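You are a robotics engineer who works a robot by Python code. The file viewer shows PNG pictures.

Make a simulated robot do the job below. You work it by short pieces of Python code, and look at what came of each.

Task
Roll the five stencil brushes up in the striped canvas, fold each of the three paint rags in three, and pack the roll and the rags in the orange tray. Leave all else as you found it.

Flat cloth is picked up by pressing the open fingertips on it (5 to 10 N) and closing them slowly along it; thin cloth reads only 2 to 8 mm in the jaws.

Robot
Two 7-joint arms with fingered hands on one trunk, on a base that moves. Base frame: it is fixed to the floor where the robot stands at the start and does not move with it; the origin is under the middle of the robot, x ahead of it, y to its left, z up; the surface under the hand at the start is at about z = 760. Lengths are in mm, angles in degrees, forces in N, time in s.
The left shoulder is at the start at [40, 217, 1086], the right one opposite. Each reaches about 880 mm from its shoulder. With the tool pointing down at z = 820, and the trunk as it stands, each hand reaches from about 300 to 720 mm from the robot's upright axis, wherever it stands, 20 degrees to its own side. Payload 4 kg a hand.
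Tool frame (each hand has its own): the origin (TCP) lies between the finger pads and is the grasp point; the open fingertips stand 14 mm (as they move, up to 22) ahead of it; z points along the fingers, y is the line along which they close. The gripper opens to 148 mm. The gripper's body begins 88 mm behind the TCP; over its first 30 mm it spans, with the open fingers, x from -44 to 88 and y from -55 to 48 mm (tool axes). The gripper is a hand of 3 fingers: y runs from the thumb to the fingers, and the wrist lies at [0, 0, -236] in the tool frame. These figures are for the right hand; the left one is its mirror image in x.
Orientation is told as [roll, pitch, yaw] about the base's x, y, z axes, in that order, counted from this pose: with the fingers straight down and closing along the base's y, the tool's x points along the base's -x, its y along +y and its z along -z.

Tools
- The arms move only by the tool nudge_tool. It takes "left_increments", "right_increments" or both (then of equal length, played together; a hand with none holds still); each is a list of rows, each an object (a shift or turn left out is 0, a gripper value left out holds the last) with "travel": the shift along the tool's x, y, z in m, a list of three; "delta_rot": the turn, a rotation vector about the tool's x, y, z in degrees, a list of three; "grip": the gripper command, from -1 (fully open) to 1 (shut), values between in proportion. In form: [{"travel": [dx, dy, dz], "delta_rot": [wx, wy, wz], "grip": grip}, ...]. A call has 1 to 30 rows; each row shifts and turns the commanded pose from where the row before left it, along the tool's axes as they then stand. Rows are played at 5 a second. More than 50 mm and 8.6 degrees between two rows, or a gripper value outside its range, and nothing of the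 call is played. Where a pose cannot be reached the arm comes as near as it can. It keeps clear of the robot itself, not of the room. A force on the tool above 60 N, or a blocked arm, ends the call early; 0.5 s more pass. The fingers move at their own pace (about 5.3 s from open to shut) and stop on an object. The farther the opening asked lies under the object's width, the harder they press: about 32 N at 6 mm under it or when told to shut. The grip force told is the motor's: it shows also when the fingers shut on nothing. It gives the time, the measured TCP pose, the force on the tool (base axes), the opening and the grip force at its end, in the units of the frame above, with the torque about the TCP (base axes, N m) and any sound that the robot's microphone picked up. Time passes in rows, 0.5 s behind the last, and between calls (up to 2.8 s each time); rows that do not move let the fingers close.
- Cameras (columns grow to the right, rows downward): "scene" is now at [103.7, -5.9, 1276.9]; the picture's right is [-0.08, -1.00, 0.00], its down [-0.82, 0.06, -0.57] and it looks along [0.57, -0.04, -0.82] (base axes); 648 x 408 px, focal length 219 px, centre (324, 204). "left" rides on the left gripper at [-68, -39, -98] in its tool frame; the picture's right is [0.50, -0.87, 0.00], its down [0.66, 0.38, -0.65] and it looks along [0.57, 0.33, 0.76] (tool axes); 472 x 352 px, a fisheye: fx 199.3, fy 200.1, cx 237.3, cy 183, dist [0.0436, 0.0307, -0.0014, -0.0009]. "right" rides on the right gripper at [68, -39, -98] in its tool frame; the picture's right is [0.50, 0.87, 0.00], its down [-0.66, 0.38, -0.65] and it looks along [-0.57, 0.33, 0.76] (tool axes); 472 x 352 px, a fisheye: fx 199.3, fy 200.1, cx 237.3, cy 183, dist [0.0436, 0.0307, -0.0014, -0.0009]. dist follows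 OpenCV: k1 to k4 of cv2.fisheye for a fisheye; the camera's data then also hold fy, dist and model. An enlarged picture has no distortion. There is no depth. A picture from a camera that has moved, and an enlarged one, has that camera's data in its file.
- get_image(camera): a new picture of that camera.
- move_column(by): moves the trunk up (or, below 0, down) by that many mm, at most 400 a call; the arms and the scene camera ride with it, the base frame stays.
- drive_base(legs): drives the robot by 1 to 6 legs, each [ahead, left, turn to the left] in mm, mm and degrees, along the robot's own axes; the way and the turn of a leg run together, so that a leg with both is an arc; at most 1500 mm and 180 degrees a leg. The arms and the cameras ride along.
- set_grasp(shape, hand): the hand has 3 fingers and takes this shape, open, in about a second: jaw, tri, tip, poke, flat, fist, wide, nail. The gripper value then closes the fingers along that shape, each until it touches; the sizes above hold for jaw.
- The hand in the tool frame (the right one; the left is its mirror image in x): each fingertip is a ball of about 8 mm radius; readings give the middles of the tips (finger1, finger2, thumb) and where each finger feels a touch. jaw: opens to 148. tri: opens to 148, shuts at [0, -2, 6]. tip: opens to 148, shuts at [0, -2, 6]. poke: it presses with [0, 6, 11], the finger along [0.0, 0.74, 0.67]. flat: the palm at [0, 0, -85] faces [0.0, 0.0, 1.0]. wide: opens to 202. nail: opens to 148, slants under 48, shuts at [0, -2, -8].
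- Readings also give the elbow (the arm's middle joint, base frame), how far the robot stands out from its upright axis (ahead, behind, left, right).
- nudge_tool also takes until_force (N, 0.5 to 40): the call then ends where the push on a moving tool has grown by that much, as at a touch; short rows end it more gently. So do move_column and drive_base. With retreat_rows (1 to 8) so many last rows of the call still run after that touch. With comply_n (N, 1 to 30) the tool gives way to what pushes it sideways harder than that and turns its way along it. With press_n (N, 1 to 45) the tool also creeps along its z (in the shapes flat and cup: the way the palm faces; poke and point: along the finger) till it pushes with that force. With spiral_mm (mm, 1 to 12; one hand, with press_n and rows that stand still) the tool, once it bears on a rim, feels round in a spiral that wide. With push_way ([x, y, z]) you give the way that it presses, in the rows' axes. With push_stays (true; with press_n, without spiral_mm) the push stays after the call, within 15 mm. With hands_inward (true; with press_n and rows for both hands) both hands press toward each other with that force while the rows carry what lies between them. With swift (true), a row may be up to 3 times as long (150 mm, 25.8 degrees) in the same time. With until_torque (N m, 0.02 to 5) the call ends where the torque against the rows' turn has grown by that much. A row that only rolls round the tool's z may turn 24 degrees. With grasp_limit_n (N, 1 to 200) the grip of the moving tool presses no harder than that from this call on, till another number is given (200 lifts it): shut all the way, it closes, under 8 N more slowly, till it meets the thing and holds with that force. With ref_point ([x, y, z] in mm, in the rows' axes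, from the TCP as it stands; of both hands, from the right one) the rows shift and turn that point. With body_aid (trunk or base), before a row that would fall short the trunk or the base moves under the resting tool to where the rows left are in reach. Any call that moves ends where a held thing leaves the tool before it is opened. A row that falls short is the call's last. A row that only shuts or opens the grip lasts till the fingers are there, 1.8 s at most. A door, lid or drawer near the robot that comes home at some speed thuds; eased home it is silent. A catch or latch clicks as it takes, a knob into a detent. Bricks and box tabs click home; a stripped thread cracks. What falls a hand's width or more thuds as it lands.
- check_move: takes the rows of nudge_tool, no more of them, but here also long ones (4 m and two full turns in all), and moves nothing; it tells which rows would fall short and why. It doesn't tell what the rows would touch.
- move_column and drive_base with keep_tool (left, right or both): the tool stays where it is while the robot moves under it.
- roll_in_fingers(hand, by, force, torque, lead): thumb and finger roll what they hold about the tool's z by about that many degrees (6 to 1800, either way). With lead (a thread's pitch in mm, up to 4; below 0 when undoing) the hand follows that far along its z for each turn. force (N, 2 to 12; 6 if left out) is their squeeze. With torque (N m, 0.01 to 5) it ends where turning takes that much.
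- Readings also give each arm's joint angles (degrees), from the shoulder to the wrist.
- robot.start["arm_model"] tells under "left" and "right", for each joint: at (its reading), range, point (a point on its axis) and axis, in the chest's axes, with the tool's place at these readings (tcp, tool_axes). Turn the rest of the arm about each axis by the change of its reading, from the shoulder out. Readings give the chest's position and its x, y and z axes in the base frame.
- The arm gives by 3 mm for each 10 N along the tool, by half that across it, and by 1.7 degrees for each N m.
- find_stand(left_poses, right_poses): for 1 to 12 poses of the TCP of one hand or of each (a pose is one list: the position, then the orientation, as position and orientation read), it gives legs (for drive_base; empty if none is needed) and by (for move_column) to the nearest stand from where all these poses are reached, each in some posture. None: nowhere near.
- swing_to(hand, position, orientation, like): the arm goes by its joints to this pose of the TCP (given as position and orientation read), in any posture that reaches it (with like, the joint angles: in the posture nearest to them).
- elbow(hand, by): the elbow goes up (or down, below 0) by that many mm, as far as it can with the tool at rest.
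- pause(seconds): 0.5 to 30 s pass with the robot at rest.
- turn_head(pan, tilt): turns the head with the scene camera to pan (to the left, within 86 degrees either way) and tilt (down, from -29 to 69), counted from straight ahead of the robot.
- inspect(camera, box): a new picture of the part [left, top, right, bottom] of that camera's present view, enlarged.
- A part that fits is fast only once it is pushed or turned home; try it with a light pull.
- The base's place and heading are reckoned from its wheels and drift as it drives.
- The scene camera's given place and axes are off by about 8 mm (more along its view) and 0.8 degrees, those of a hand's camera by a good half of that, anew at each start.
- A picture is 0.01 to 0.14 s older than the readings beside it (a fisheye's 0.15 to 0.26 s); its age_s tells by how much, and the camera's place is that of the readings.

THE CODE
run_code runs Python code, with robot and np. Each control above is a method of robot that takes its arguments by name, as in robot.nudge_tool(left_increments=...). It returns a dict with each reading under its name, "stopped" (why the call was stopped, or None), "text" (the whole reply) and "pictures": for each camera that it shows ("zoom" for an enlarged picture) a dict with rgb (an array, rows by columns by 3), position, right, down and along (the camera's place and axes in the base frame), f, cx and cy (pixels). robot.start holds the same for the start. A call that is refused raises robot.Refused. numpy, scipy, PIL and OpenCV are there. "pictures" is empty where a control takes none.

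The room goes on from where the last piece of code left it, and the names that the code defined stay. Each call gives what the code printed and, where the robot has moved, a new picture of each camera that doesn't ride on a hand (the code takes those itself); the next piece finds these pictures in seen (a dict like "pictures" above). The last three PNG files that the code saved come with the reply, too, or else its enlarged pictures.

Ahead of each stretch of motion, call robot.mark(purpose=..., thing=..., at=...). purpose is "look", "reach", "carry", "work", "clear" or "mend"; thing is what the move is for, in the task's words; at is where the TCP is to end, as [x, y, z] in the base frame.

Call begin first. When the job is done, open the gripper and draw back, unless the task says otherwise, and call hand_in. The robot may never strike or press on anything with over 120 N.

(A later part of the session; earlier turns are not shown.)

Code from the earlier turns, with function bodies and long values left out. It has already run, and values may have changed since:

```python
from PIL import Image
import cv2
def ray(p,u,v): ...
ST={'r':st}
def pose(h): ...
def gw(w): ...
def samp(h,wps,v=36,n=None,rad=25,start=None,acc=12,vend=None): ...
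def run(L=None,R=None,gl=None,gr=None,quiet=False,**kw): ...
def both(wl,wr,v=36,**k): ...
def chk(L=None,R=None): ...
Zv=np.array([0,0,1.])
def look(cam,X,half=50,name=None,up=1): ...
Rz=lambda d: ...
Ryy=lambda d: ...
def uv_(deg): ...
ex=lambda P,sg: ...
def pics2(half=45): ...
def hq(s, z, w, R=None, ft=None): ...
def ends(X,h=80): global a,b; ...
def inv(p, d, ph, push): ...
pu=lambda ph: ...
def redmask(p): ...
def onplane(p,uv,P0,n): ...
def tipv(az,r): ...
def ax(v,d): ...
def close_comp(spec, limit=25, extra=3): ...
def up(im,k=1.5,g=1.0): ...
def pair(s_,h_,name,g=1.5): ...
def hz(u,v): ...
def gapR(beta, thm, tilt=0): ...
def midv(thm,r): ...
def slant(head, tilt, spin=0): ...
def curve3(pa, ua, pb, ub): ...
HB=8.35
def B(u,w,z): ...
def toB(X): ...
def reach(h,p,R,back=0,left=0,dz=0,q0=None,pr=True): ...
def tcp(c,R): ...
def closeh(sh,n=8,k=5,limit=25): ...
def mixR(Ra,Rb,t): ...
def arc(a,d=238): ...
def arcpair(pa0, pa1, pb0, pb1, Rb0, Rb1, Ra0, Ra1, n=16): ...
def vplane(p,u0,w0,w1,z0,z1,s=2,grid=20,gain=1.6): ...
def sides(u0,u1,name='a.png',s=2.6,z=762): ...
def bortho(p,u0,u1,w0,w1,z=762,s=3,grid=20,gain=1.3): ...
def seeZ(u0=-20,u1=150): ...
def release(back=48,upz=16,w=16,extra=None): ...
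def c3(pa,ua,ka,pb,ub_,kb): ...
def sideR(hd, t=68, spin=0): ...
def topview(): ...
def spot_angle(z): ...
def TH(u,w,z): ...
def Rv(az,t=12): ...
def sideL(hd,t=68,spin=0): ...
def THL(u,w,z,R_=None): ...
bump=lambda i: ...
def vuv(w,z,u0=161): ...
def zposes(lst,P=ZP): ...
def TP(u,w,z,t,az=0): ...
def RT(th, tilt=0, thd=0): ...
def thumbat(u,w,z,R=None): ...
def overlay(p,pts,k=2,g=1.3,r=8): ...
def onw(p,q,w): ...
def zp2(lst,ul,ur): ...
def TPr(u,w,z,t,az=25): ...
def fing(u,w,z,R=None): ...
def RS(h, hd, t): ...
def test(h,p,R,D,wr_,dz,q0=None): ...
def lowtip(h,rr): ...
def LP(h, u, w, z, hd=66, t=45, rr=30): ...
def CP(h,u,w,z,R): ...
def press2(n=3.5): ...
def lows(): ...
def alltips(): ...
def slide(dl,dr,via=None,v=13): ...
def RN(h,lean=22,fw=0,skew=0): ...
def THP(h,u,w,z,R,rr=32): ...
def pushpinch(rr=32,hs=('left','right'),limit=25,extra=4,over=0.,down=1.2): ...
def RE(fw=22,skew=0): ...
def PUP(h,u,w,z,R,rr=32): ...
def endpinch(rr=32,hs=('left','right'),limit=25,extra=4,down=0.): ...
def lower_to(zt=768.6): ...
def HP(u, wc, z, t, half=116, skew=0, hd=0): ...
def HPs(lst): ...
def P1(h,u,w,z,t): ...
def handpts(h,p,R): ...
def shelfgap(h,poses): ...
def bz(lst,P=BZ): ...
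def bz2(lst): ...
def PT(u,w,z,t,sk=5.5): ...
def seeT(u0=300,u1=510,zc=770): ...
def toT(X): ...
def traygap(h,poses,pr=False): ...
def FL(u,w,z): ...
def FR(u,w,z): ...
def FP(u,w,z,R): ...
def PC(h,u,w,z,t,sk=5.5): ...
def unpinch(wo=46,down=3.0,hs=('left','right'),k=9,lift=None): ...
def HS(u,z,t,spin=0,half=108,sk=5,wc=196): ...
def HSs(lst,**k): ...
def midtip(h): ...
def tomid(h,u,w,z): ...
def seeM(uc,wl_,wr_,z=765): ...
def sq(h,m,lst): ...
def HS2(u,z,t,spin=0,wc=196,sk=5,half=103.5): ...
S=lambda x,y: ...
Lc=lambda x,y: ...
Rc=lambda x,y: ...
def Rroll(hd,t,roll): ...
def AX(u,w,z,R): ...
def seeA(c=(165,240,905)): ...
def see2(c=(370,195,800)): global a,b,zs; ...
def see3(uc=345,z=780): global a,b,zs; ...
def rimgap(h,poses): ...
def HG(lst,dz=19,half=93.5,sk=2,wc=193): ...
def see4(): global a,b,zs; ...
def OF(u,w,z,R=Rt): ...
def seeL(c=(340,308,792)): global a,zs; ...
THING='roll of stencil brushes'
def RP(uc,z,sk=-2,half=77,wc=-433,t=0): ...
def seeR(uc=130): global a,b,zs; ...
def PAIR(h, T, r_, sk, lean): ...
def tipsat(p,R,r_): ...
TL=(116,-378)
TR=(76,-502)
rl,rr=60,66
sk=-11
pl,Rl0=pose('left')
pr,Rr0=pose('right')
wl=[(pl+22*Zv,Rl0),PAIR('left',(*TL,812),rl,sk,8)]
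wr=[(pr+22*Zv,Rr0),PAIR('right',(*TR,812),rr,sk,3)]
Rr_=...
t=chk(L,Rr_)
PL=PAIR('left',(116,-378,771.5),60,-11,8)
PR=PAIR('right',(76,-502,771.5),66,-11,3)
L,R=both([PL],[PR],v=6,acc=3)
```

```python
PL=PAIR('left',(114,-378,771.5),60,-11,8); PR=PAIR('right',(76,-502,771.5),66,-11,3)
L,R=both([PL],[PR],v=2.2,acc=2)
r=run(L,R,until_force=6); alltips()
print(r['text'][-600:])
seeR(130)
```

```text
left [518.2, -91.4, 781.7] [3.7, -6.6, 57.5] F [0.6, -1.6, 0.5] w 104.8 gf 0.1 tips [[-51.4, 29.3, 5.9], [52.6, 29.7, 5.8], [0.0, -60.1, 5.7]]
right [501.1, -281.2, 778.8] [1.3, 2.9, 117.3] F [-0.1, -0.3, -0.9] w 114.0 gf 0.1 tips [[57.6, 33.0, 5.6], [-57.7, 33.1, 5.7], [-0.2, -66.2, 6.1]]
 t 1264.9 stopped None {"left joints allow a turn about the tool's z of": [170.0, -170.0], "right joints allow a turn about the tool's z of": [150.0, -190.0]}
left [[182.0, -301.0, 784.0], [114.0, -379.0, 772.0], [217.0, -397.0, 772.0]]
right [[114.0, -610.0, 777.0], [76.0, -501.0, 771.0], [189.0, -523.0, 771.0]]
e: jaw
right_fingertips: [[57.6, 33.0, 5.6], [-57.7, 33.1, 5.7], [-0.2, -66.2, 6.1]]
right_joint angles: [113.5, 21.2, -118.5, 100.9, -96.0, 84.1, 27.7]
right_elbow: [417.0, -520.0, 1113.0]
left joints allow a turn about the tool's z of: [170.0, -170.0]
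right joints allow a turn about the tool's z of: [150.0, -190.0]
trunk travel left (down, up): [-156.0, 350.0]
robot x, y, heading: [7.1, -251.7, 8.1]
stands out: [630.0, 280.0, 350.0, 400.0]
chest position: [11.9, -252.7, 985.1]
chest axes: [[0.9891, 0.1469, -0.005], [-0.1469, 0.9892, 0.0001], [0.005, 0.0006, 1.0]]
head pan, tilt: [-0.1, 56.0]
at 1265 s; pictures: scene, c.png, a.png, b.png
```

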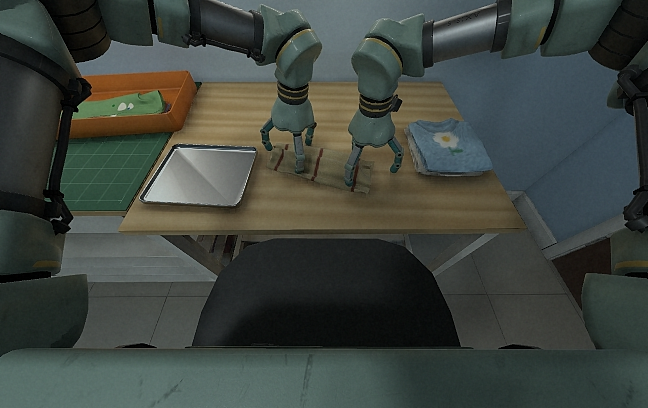

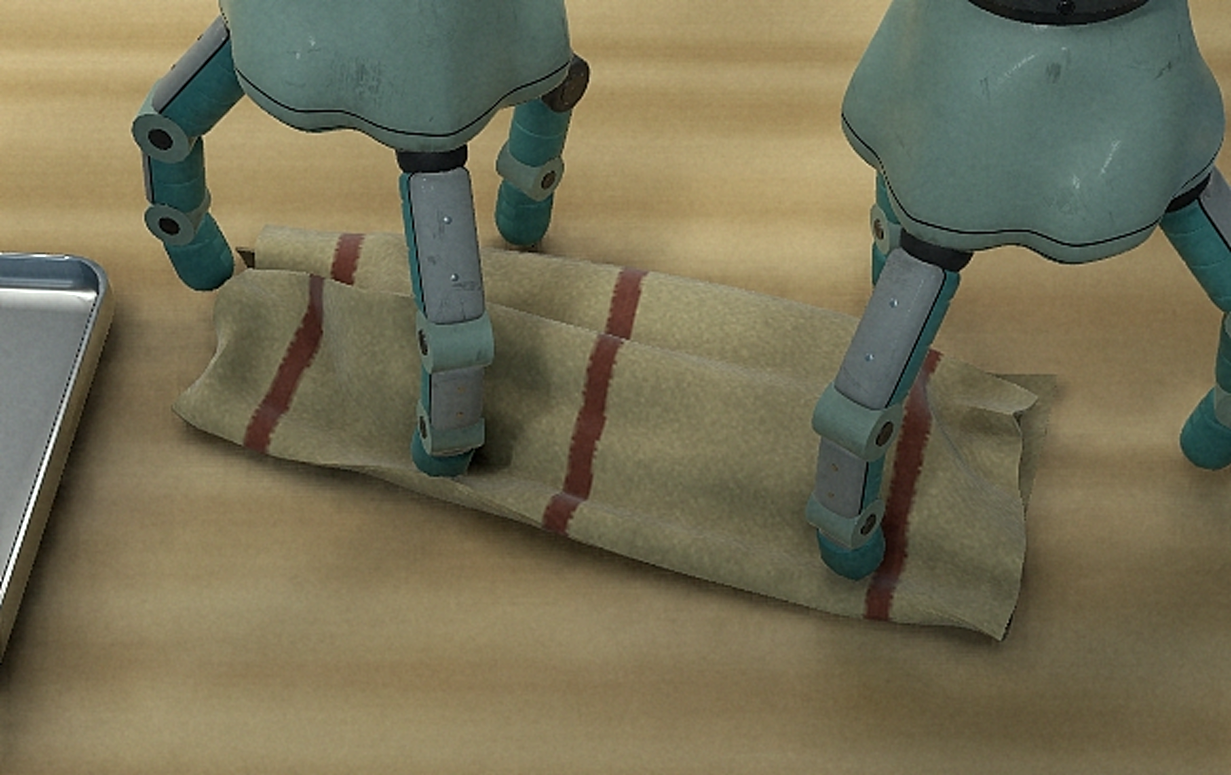

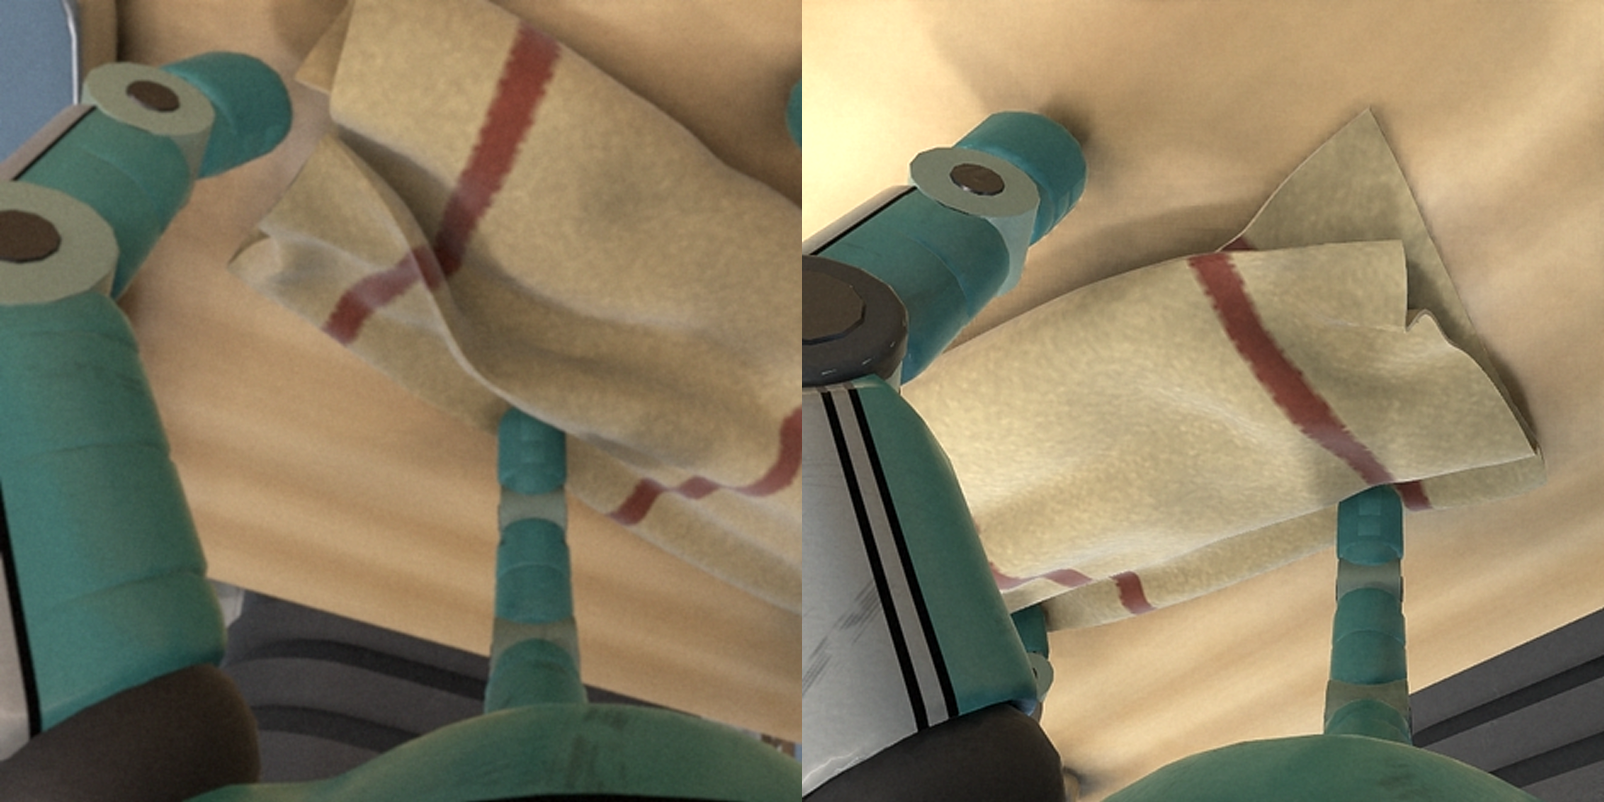

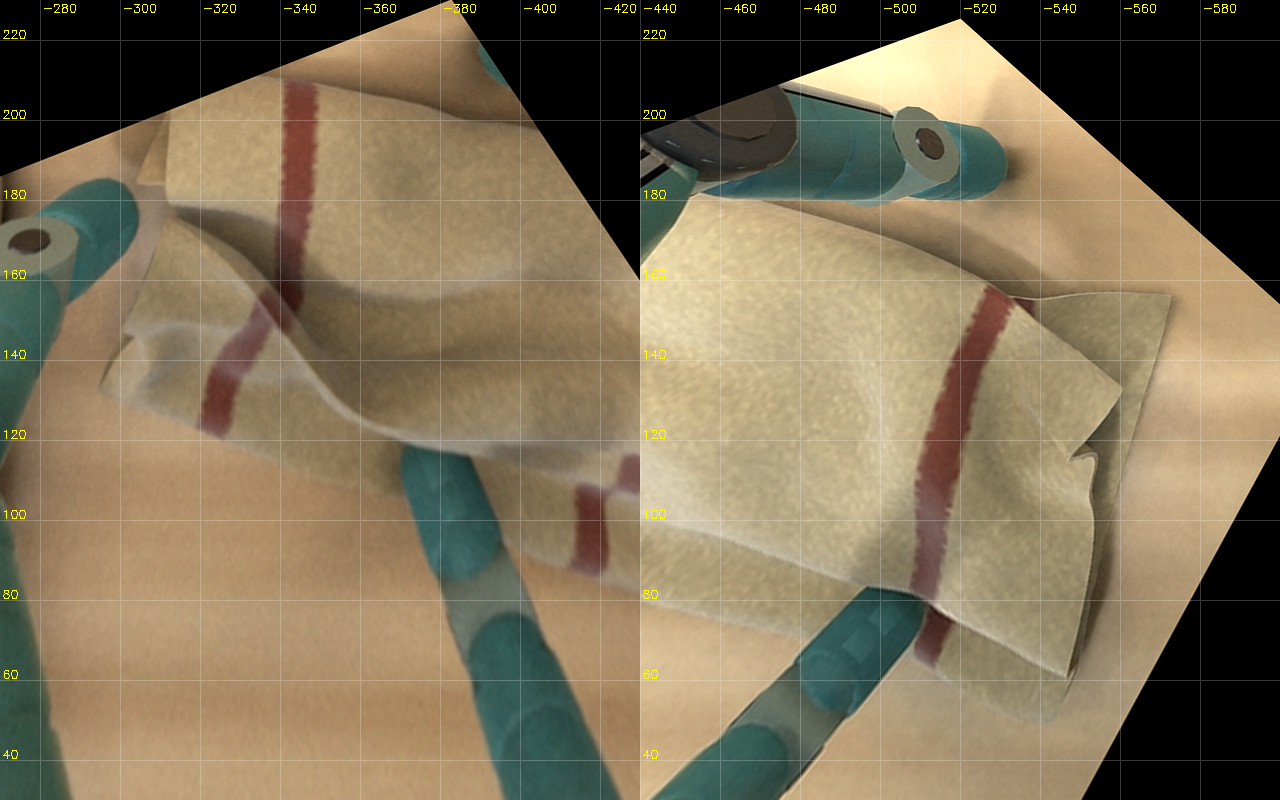

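```python
def enh(im,g=1.0):
    x=im.astype(np.float32); x=cv2.GaussianBlur(x,(0,0),1.2); m=cv2.GaussianBlur(x,(0,0),60)
    return np.clip(128+(x-m)*3*g+(m-m.mean())*0.5,0,255).astype(np.uint8)
a=look('left',B(150,-400,775),150); b=look('right',B(130,-470,775),150)
Image.fromarray(np.hstack([enh(bortho(a,40,240,-500,-280,z=780,s=3.5,gain=1.0,grid=0)),enh(bortho(b,40,240,-600,-380,z=780,s=3.5,gain=1.0,grid=0))])).save('b.png')
Image.fromarray(np.hstack([up(a['rgb'],1.7,1.3),up(b['rgb'],1.7,1.3)])).save('a.png')
Image.fromarray(np.hstack([bortho(a,40,240,-500,-280,z=780,s=3.5,gain=1.3),bortho(b,40,240,-600,-380,z=780,s=3.5,gain=1.3)])).save('c.png')
```

```text
at 1265 s; pictures: b.png, a.png, c.png
```

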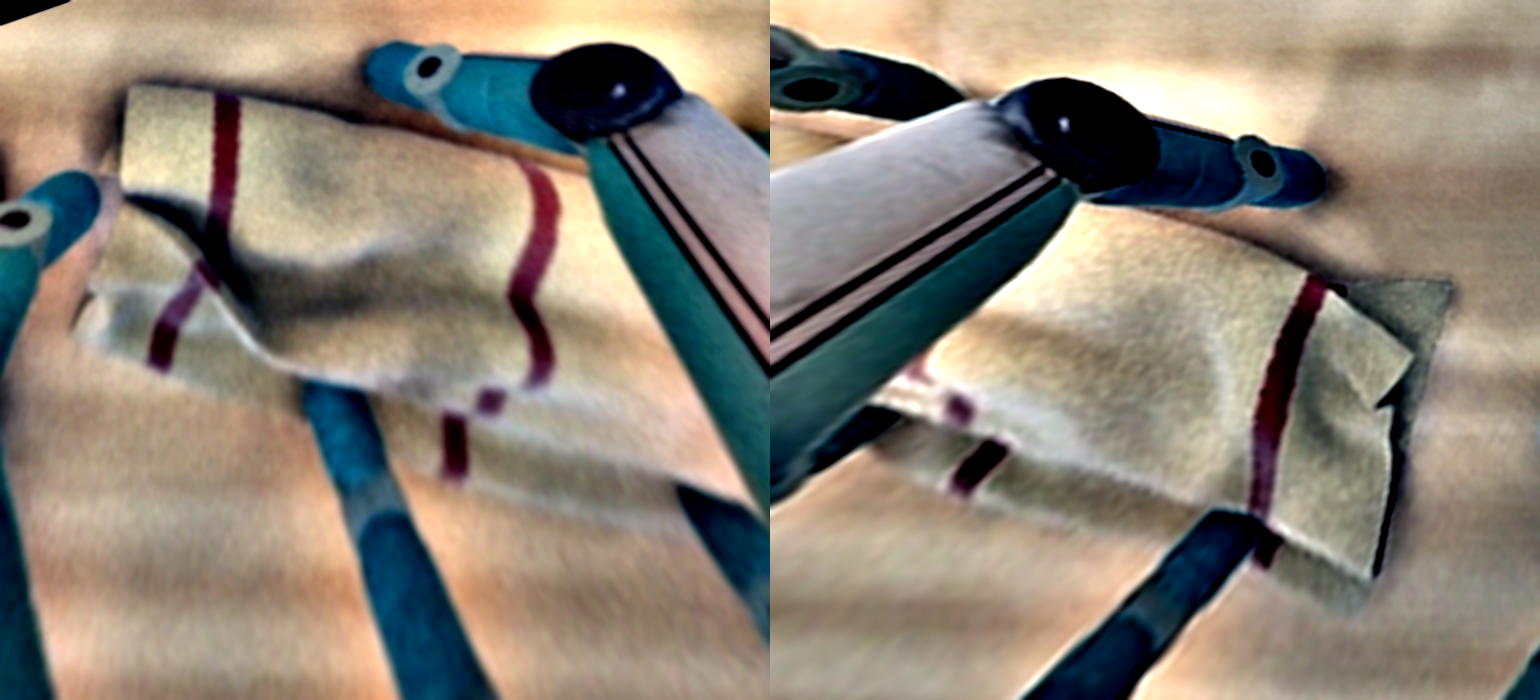

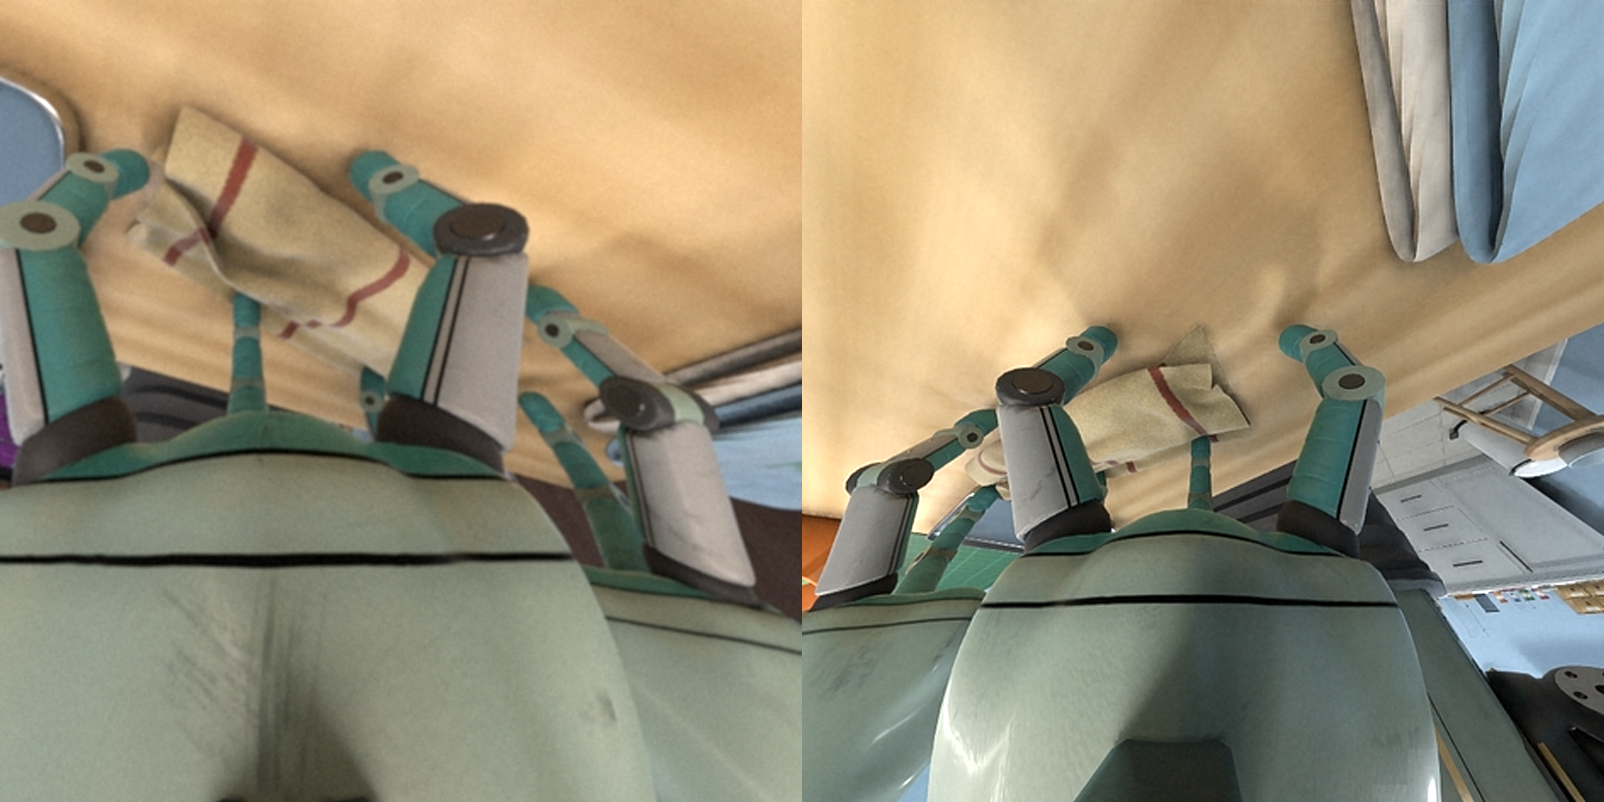

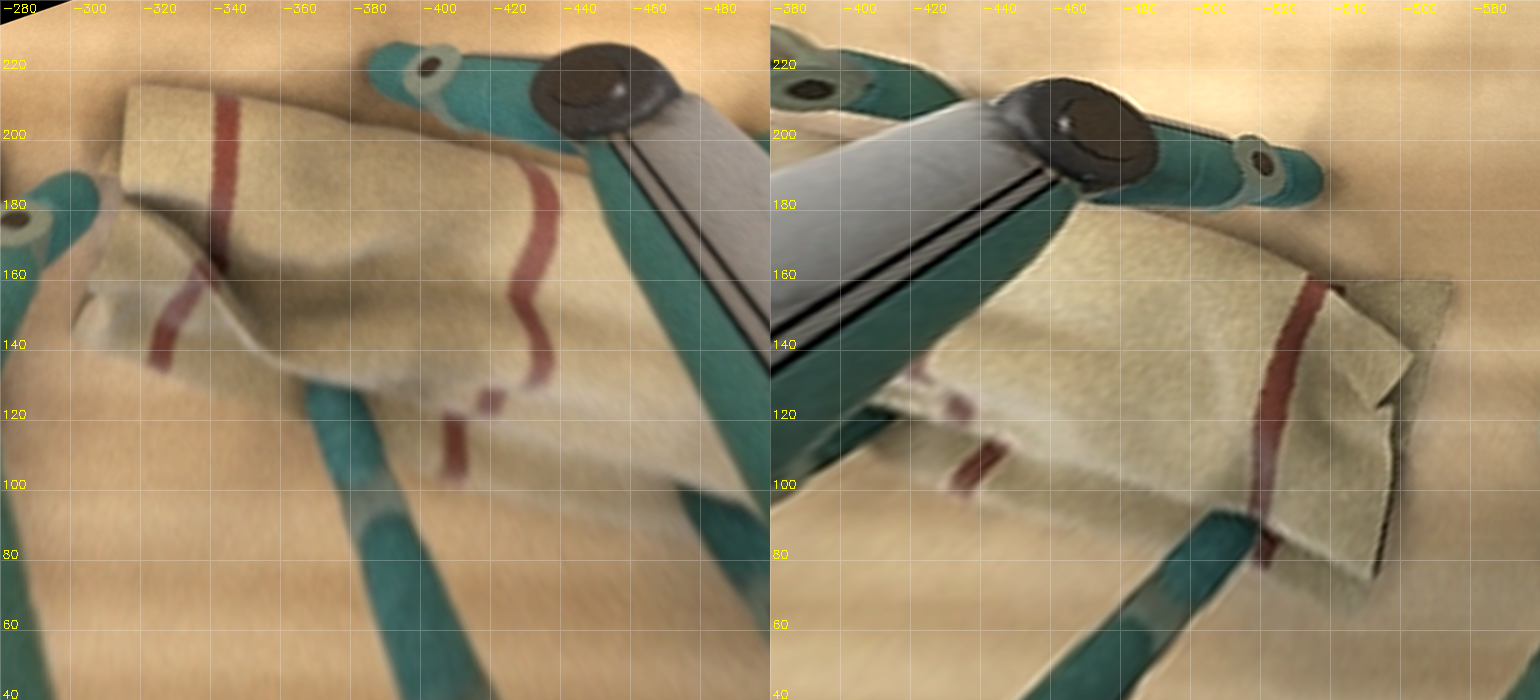

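```python
zs=look('scene',B(130,-433,778),48)
a=look('left',B(150,-390,780),70); b=look('right',B(130,-490,780),70)
print(toB(np.array(a['position'])),toB(np.array(b['position'])),toB(np.array(zs['position'])))
Image.fromarray(np.hstack([up(a['rgb'],1.7,1.3),up(b['rgb'],1.7,1.3)])).save('a.png')
Image.fromarray(up(zs['rgb'],1.9,1.4)).save('c.png')
```

```text
[ 241.93258023 -344.24570536  885.11472315] [ 184.68737302 -592.258767    882.33776374] [-253.03760711 -443.99185    1170.63500889]
at 1265 s; pictures: a.png, c.png
```

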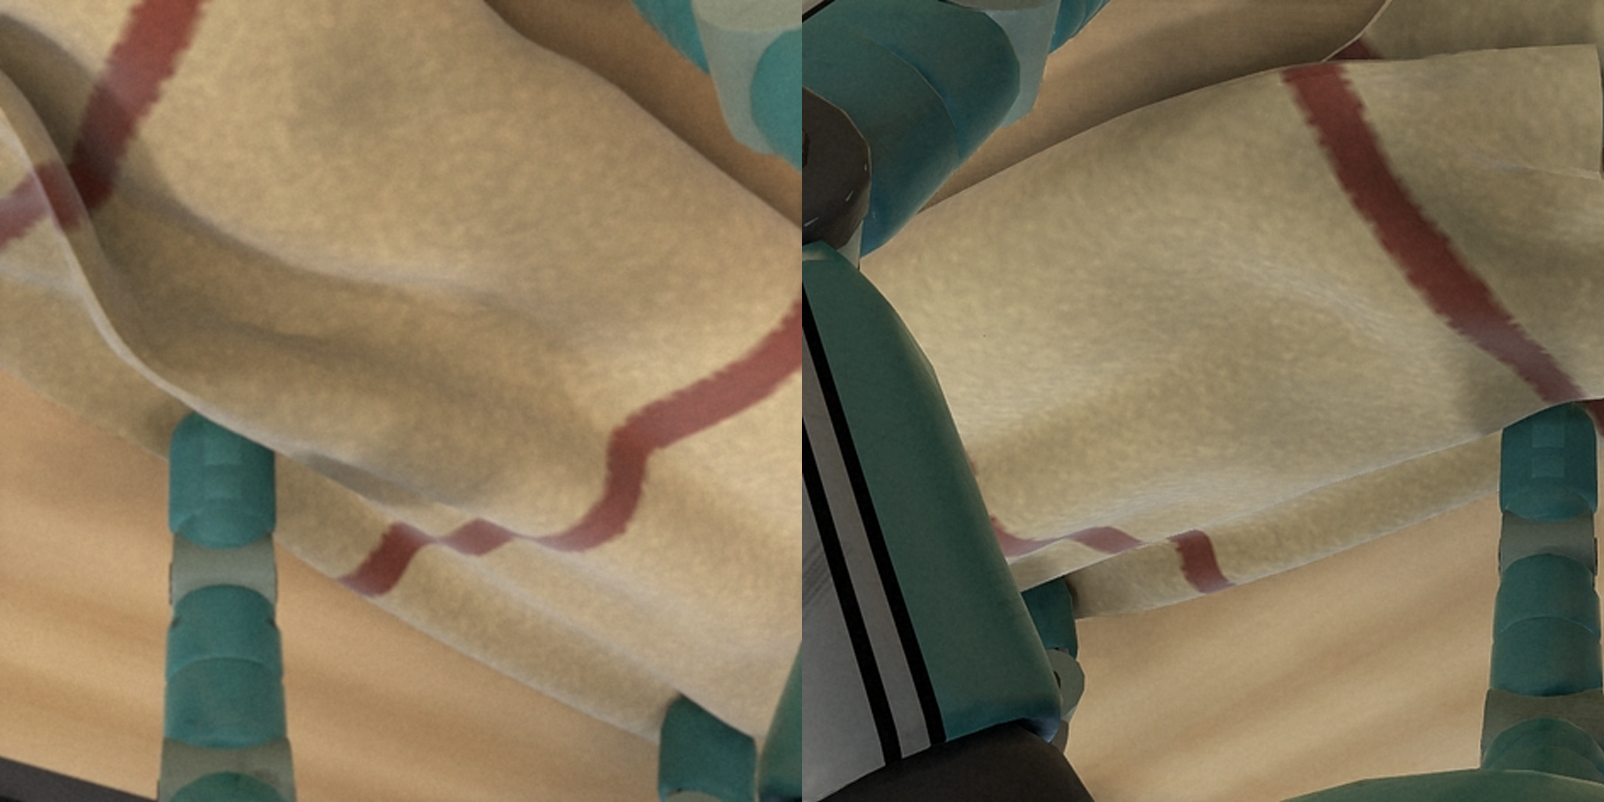

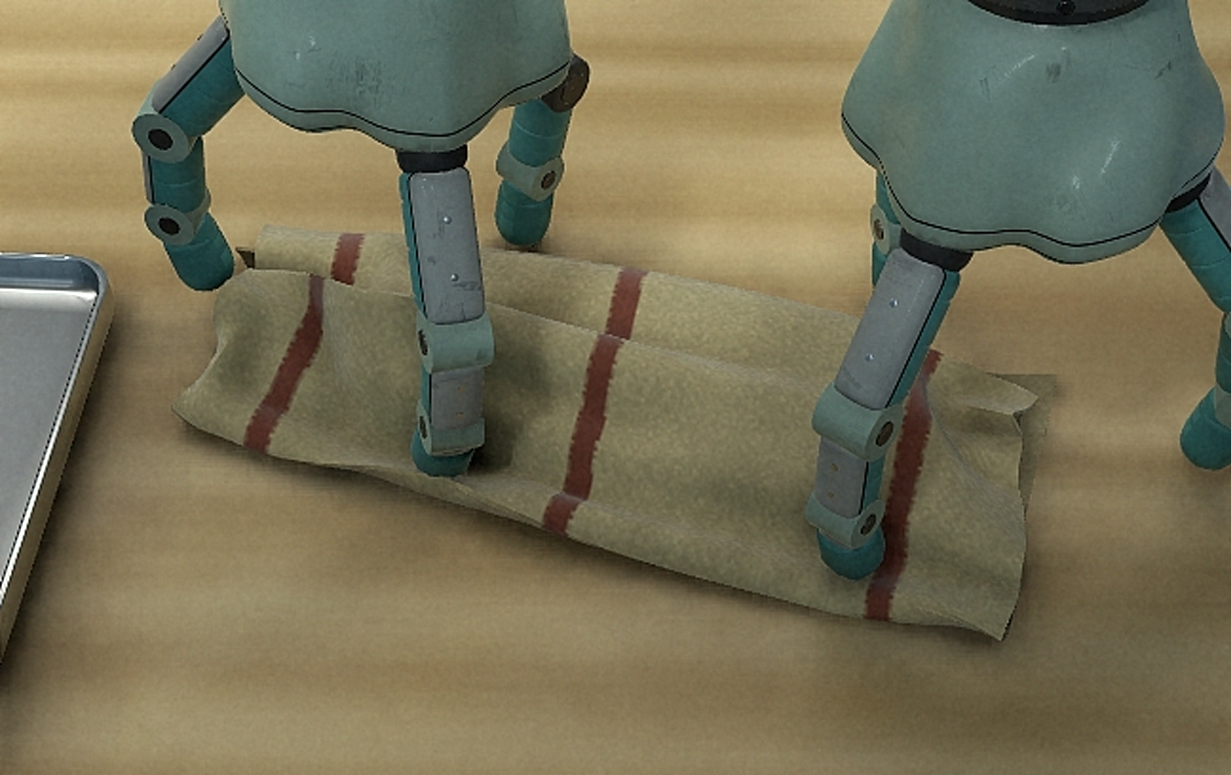

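```python
def prof(pa,pts,zs,s0,s1):
    o=np.array(zs['position'],float); n=np.cross(ray(zs,*s0),ray(zs,*s1)); out=[]
    for q in pts:
        d=ray(pa,*q); c=np.array(pa['position'],float); t=(o-c)@n/(d@n); out.append(toB(c+t*d))
    return np.array(out).round()
print(prof(a,[Lc(*p) for p in [(800,335),(720,390),(640,430),(625,480),(600,530),(560,542),(480,538),(400,545),(365,585)]],zs,S(627,285),S(573,500)))
a2=look('left',B(170,-400,780),110)
Image.fromarray(up(a2['rgb'],2.2,1.3)).save('a.png')
print(prof(b,[Rc(*p) for p in [(1305,70),(1340,150),(1400,240),(1470,320),(1520,365),(1560,400)]],zs,S(930,360),S(884,580)))
```

```text
[[ 181. -436.  780.]
 [ 168. -434.  779.]
 [ 155. -431.  777.]
 [ 149. -431.  782.]
 [ 142. -431.  786.]
 [ 134. -429.  784.]
 [ 119. -425.  775.]
 [ 100. -420.  765.]
 [  88. -418.  767.]]
[[ 158. -532.  773.]
 [ 149. -530.  780.]
 [ 135. -527.  784.]
 [ 118. -523.  783.]
 [ 103. -519.  780.]
 [  90. -516.  777.]]
at 1265 s; pictures: a.png
```

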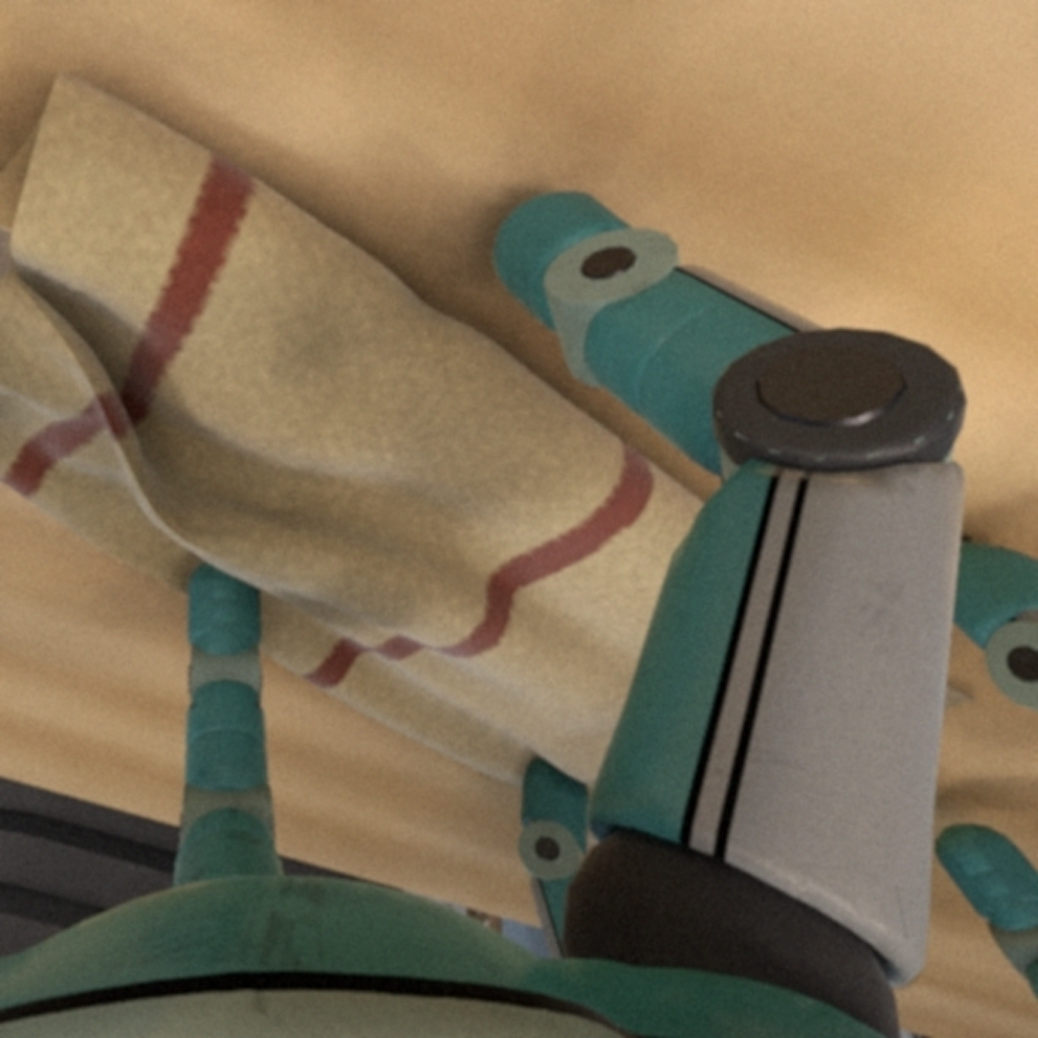

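```python
def PAIR2(h,Tn,Tf,lean):
    # near finger at bench point Tn, thumb at bench point Tf
    sg=1 if h=='left' else -1
    d=np.array(Tf,float)-np.array(Tn,float); D=np.linalg.norm(d); r_=D/np.sqrt(3)
    sk=np.degrees(np.arctan2(d[1],d[0])); pit=np.degrees(np.arcsin(d[2]/D))
    f,l=uv_(HB+sk); R=ax(l,-pit)@ax(f,sg*lean)@RT(-30*sg+sk,0,0)
    tip=np.array([sg*r_*np.cos(np.radians(30)),r_*0.5,6.])
    return (B(*Tn)-R@tip,R),r_
def pairpath(h,keys,ns):
    # keys: [(Tn,Tf,lean)], ns rows per leg
    P=[];G=[]
    for (k0,k1,n) in zip(keys[:-1],keys[1:],ns):
        for i in range(n):
            t=(i+1)/n; q=[np.array(x,float)*(1-t)+np.array(y,float)*t for x,y in zip(k0,k1)]
            p,r_=PAIR2(h,q[0],q[1],float(q[2])); P.append(p); G.append(gw(2*r_-16))
    return P,G
p,r_=PAIR2('left',(114,-379,770),(200,-396,771.3),8); print(r_,tipsat(*p,r_))
p,r_=PAIR2('right',(80,-487,770),(170,-504,771.3),3); print(r_,tipsat(*p,r_))
KL=[((114,-379,772),(217,-397,772),8),((114,-379,770.3),(212,-397,771.5),8),((114,-379,770.0),(196,-395,771.5),8),((114,-379,770.0),(196,-395,771.5),8)]
KR=[((76,-501,771),(189,-523,771),3),((80,-487,771.5),(192,-508,771.5),3),((80,-487,769.8),(165,-503,771.3),3),((80,-487,769.8),(165,-503,771.3),3)]
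L,gl=pairpath('left',KL,[3,9,2]); R,gr=pairpath('right',KR,[3,9,2])
robot.mark(purpose='work',thing=THING,at=[float(x) for x in L[-1][0]])
r=run(L,R,gl,gr,grasp_limit_n=8); alltips()
seeR(130)
```

```text
50.61847488812756 [[114.0, -379.0, 770.0], [171.0, -314.0, 781.0], [200.0, -396.0, 771.0]]
52.88569434796774 [[110.0, -573.0, 775.0], [80.0, -487.0, 770.0], [170.0, -504.0, 771.0]]
left [507.3, -98.2, 781.3] [3.2, -7.7, 57.0] F [0.1, -1.2, 1.8] w 80.6 gf 0.0 tips [[-41.5, 24.3, 6.6], [41.9, 24.5, 6.6], [0.1, -48.1, 5.6]]
right [489.3, -258.1, 778.1] [0.7, 2.9, 117.7] F [0.7, -1.2, 0.2] w 75.6 gf 0.7 tips [[35.0, 19.7, 6.2], [-38.0, 24.3, 6.1], [-0.6, -49.4, 5.5]]
 t 1268.4 stopped None {'left_mean force': [0.35, -1.24, 0.67], 'right_mean force': [0.39, -0.93, -0.26], "left joints allow a turn about the tool's z of": [170.0, -170.0], "right joints allow a turn about the tool's z of": [140.0, -200.0]}
left [[168.0, -316.0, 782.0], [113.0, -378.0, 771.0], [196.0, -395.0, 773.0]]
right [[111.0, -560.0, 774.0], [83.0, -492.0, 770.0], [165.0, -503.0, 772.0]]
at 1269 s; pictures: scene, c.png, a.png, b.png
```

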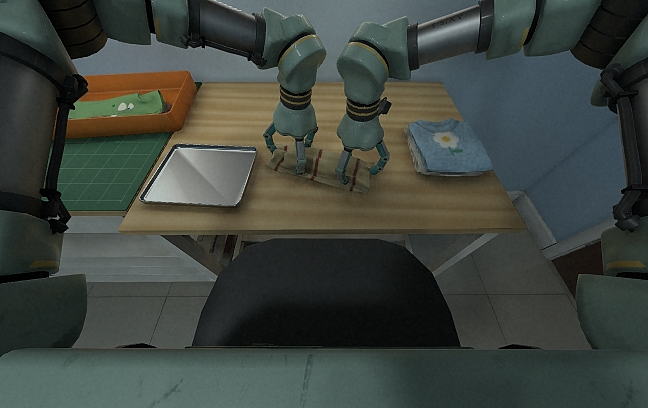

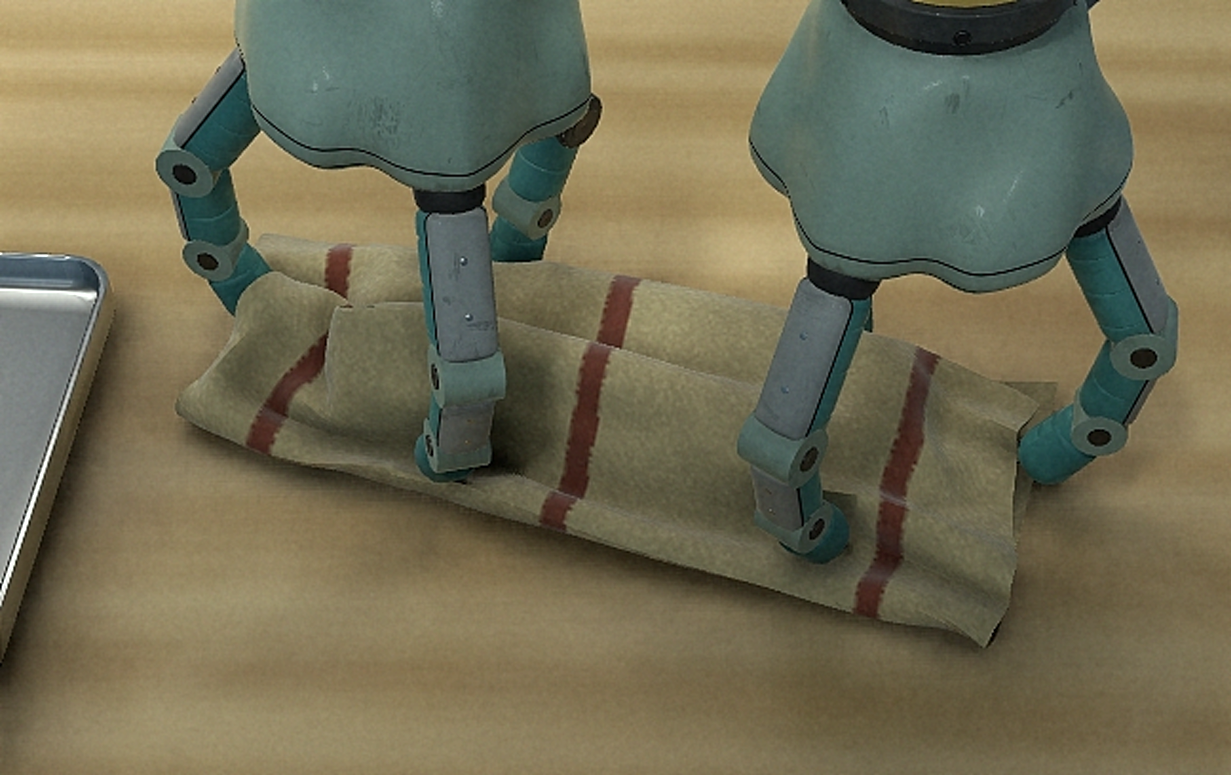

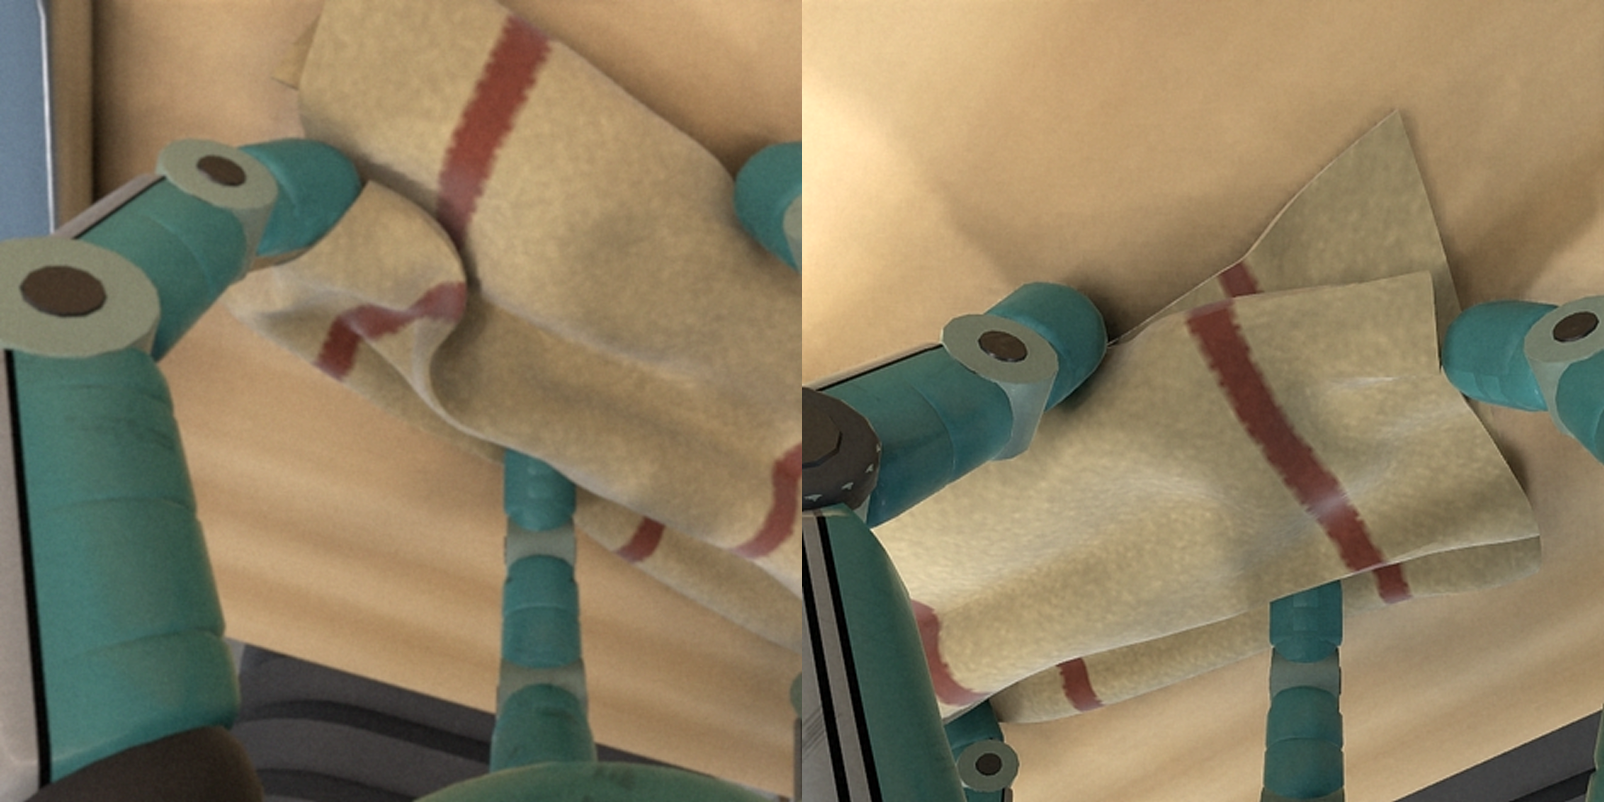

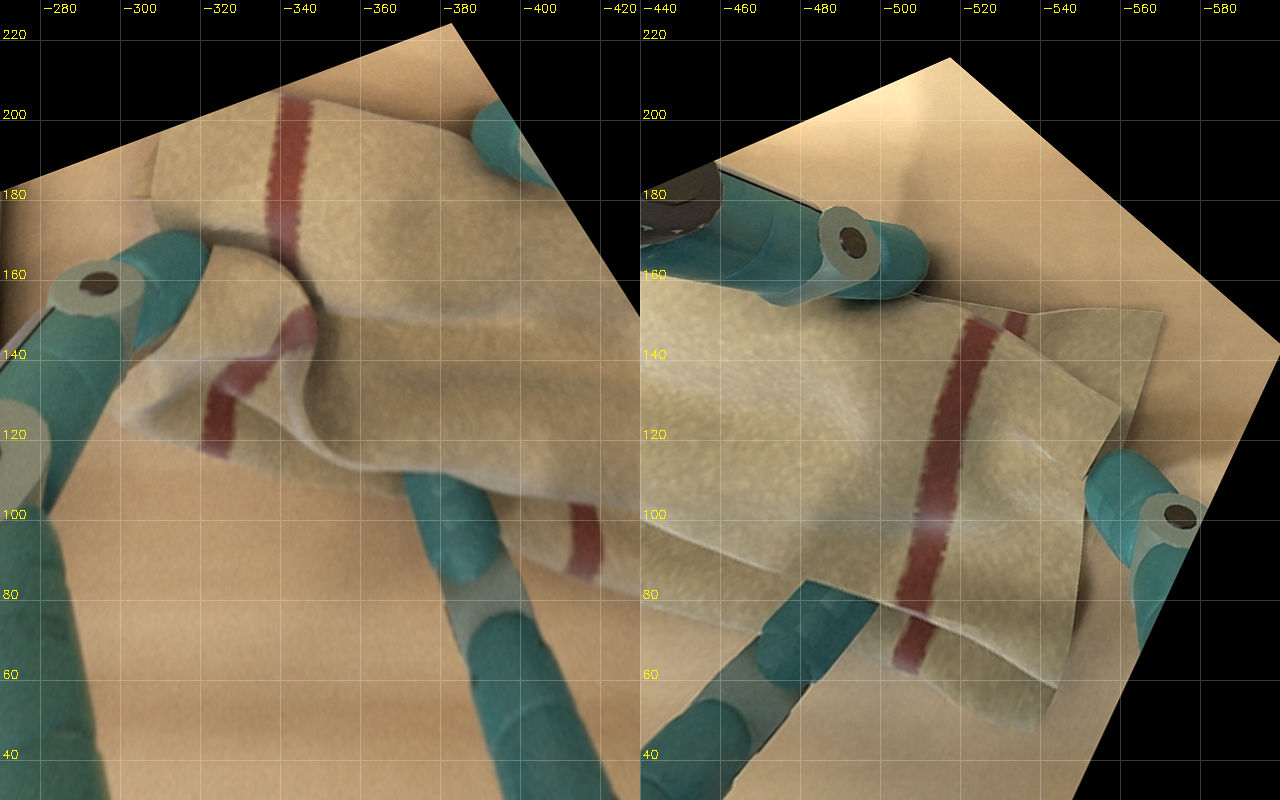

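```python
zs=look('scene',B(130,-433,778),48)
a=look('left',B(150,-410,780),95); b=look('right',B(130,-470,780),95)
Image.fromarray(np.hstack([up(a['rgb'],1.7,1.3),up(b['rgb'],1.7,1.3)])).save('a.png')
print(ST['r']['text'])
```

```text
time_s: 1268.4
left_position: [507.3, -98.2, 781.3]
left_orientation: [3.2, -7.7, 57.0]
left_contact_force: [0.1, -1.2, 1.8]
left_mean force: [0.35, -1.24, 0.67]
left_wrist_torque: [0.28, 0.14, -0.01]
left_width: 80.6
left_gripper_force: 0.0
left_shape: jaw
left_fingertips: [[-41.5, 24.3, 6.6], [41.9, 24.5, 6.6], [0.1, -48.1, 5.6]]
left_joint angles: [114.3, 13.2, -121.5, 92.4, -95.9, 85.3, 3.3]
left_elbow: [338.0, 74.0, 1121.0]
right_position: [489.3, -258.1, 778.1]
right_orientation: [0.7, 2.9, 117.7]
right_contact_force: [0.7, -1.2, 0.2]
right_mean force: [0.39, -0.93, -0.26]
right_wrist_torque: [0.26, 0.05, -0.1]
right_width: 75.6
right_gripper_force: 0.7
right_shape: jaw
right_fingertips: [[35.0, 19.7, 6.2], [-38.0, 24.3, 6.1], [-0.6, -49.4, 5.5]]
right_joint angles: [113.1, 18.4, -117.1, 101.6, -96.5, 83.6, 31.3]
right_elbow: [420.0, -502.0, 1112.0]
left joints allow a turn about the tool's z of: [170.0, -170.0]
right joints allow a turn about the tool's z of: [140.0, -200.0]
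trunk travel left (down, up): [-156.0, 350.0]
robot x, y, heading: [7.1, -251.7, 8.1]
stands out: [620.0, 280.0, 350.0, 380.0]
chest position: [11.7, -252.6, 985.1]
chest axes: [[0.9891, 0.1469, -0.0049], [-0.1469, 0.9891, 0.0001], [0.0048, 0.0006, 1.0]]
head pan, tilt: [-0.1, 56.0]
at 1269 s; pictures: a.png
```

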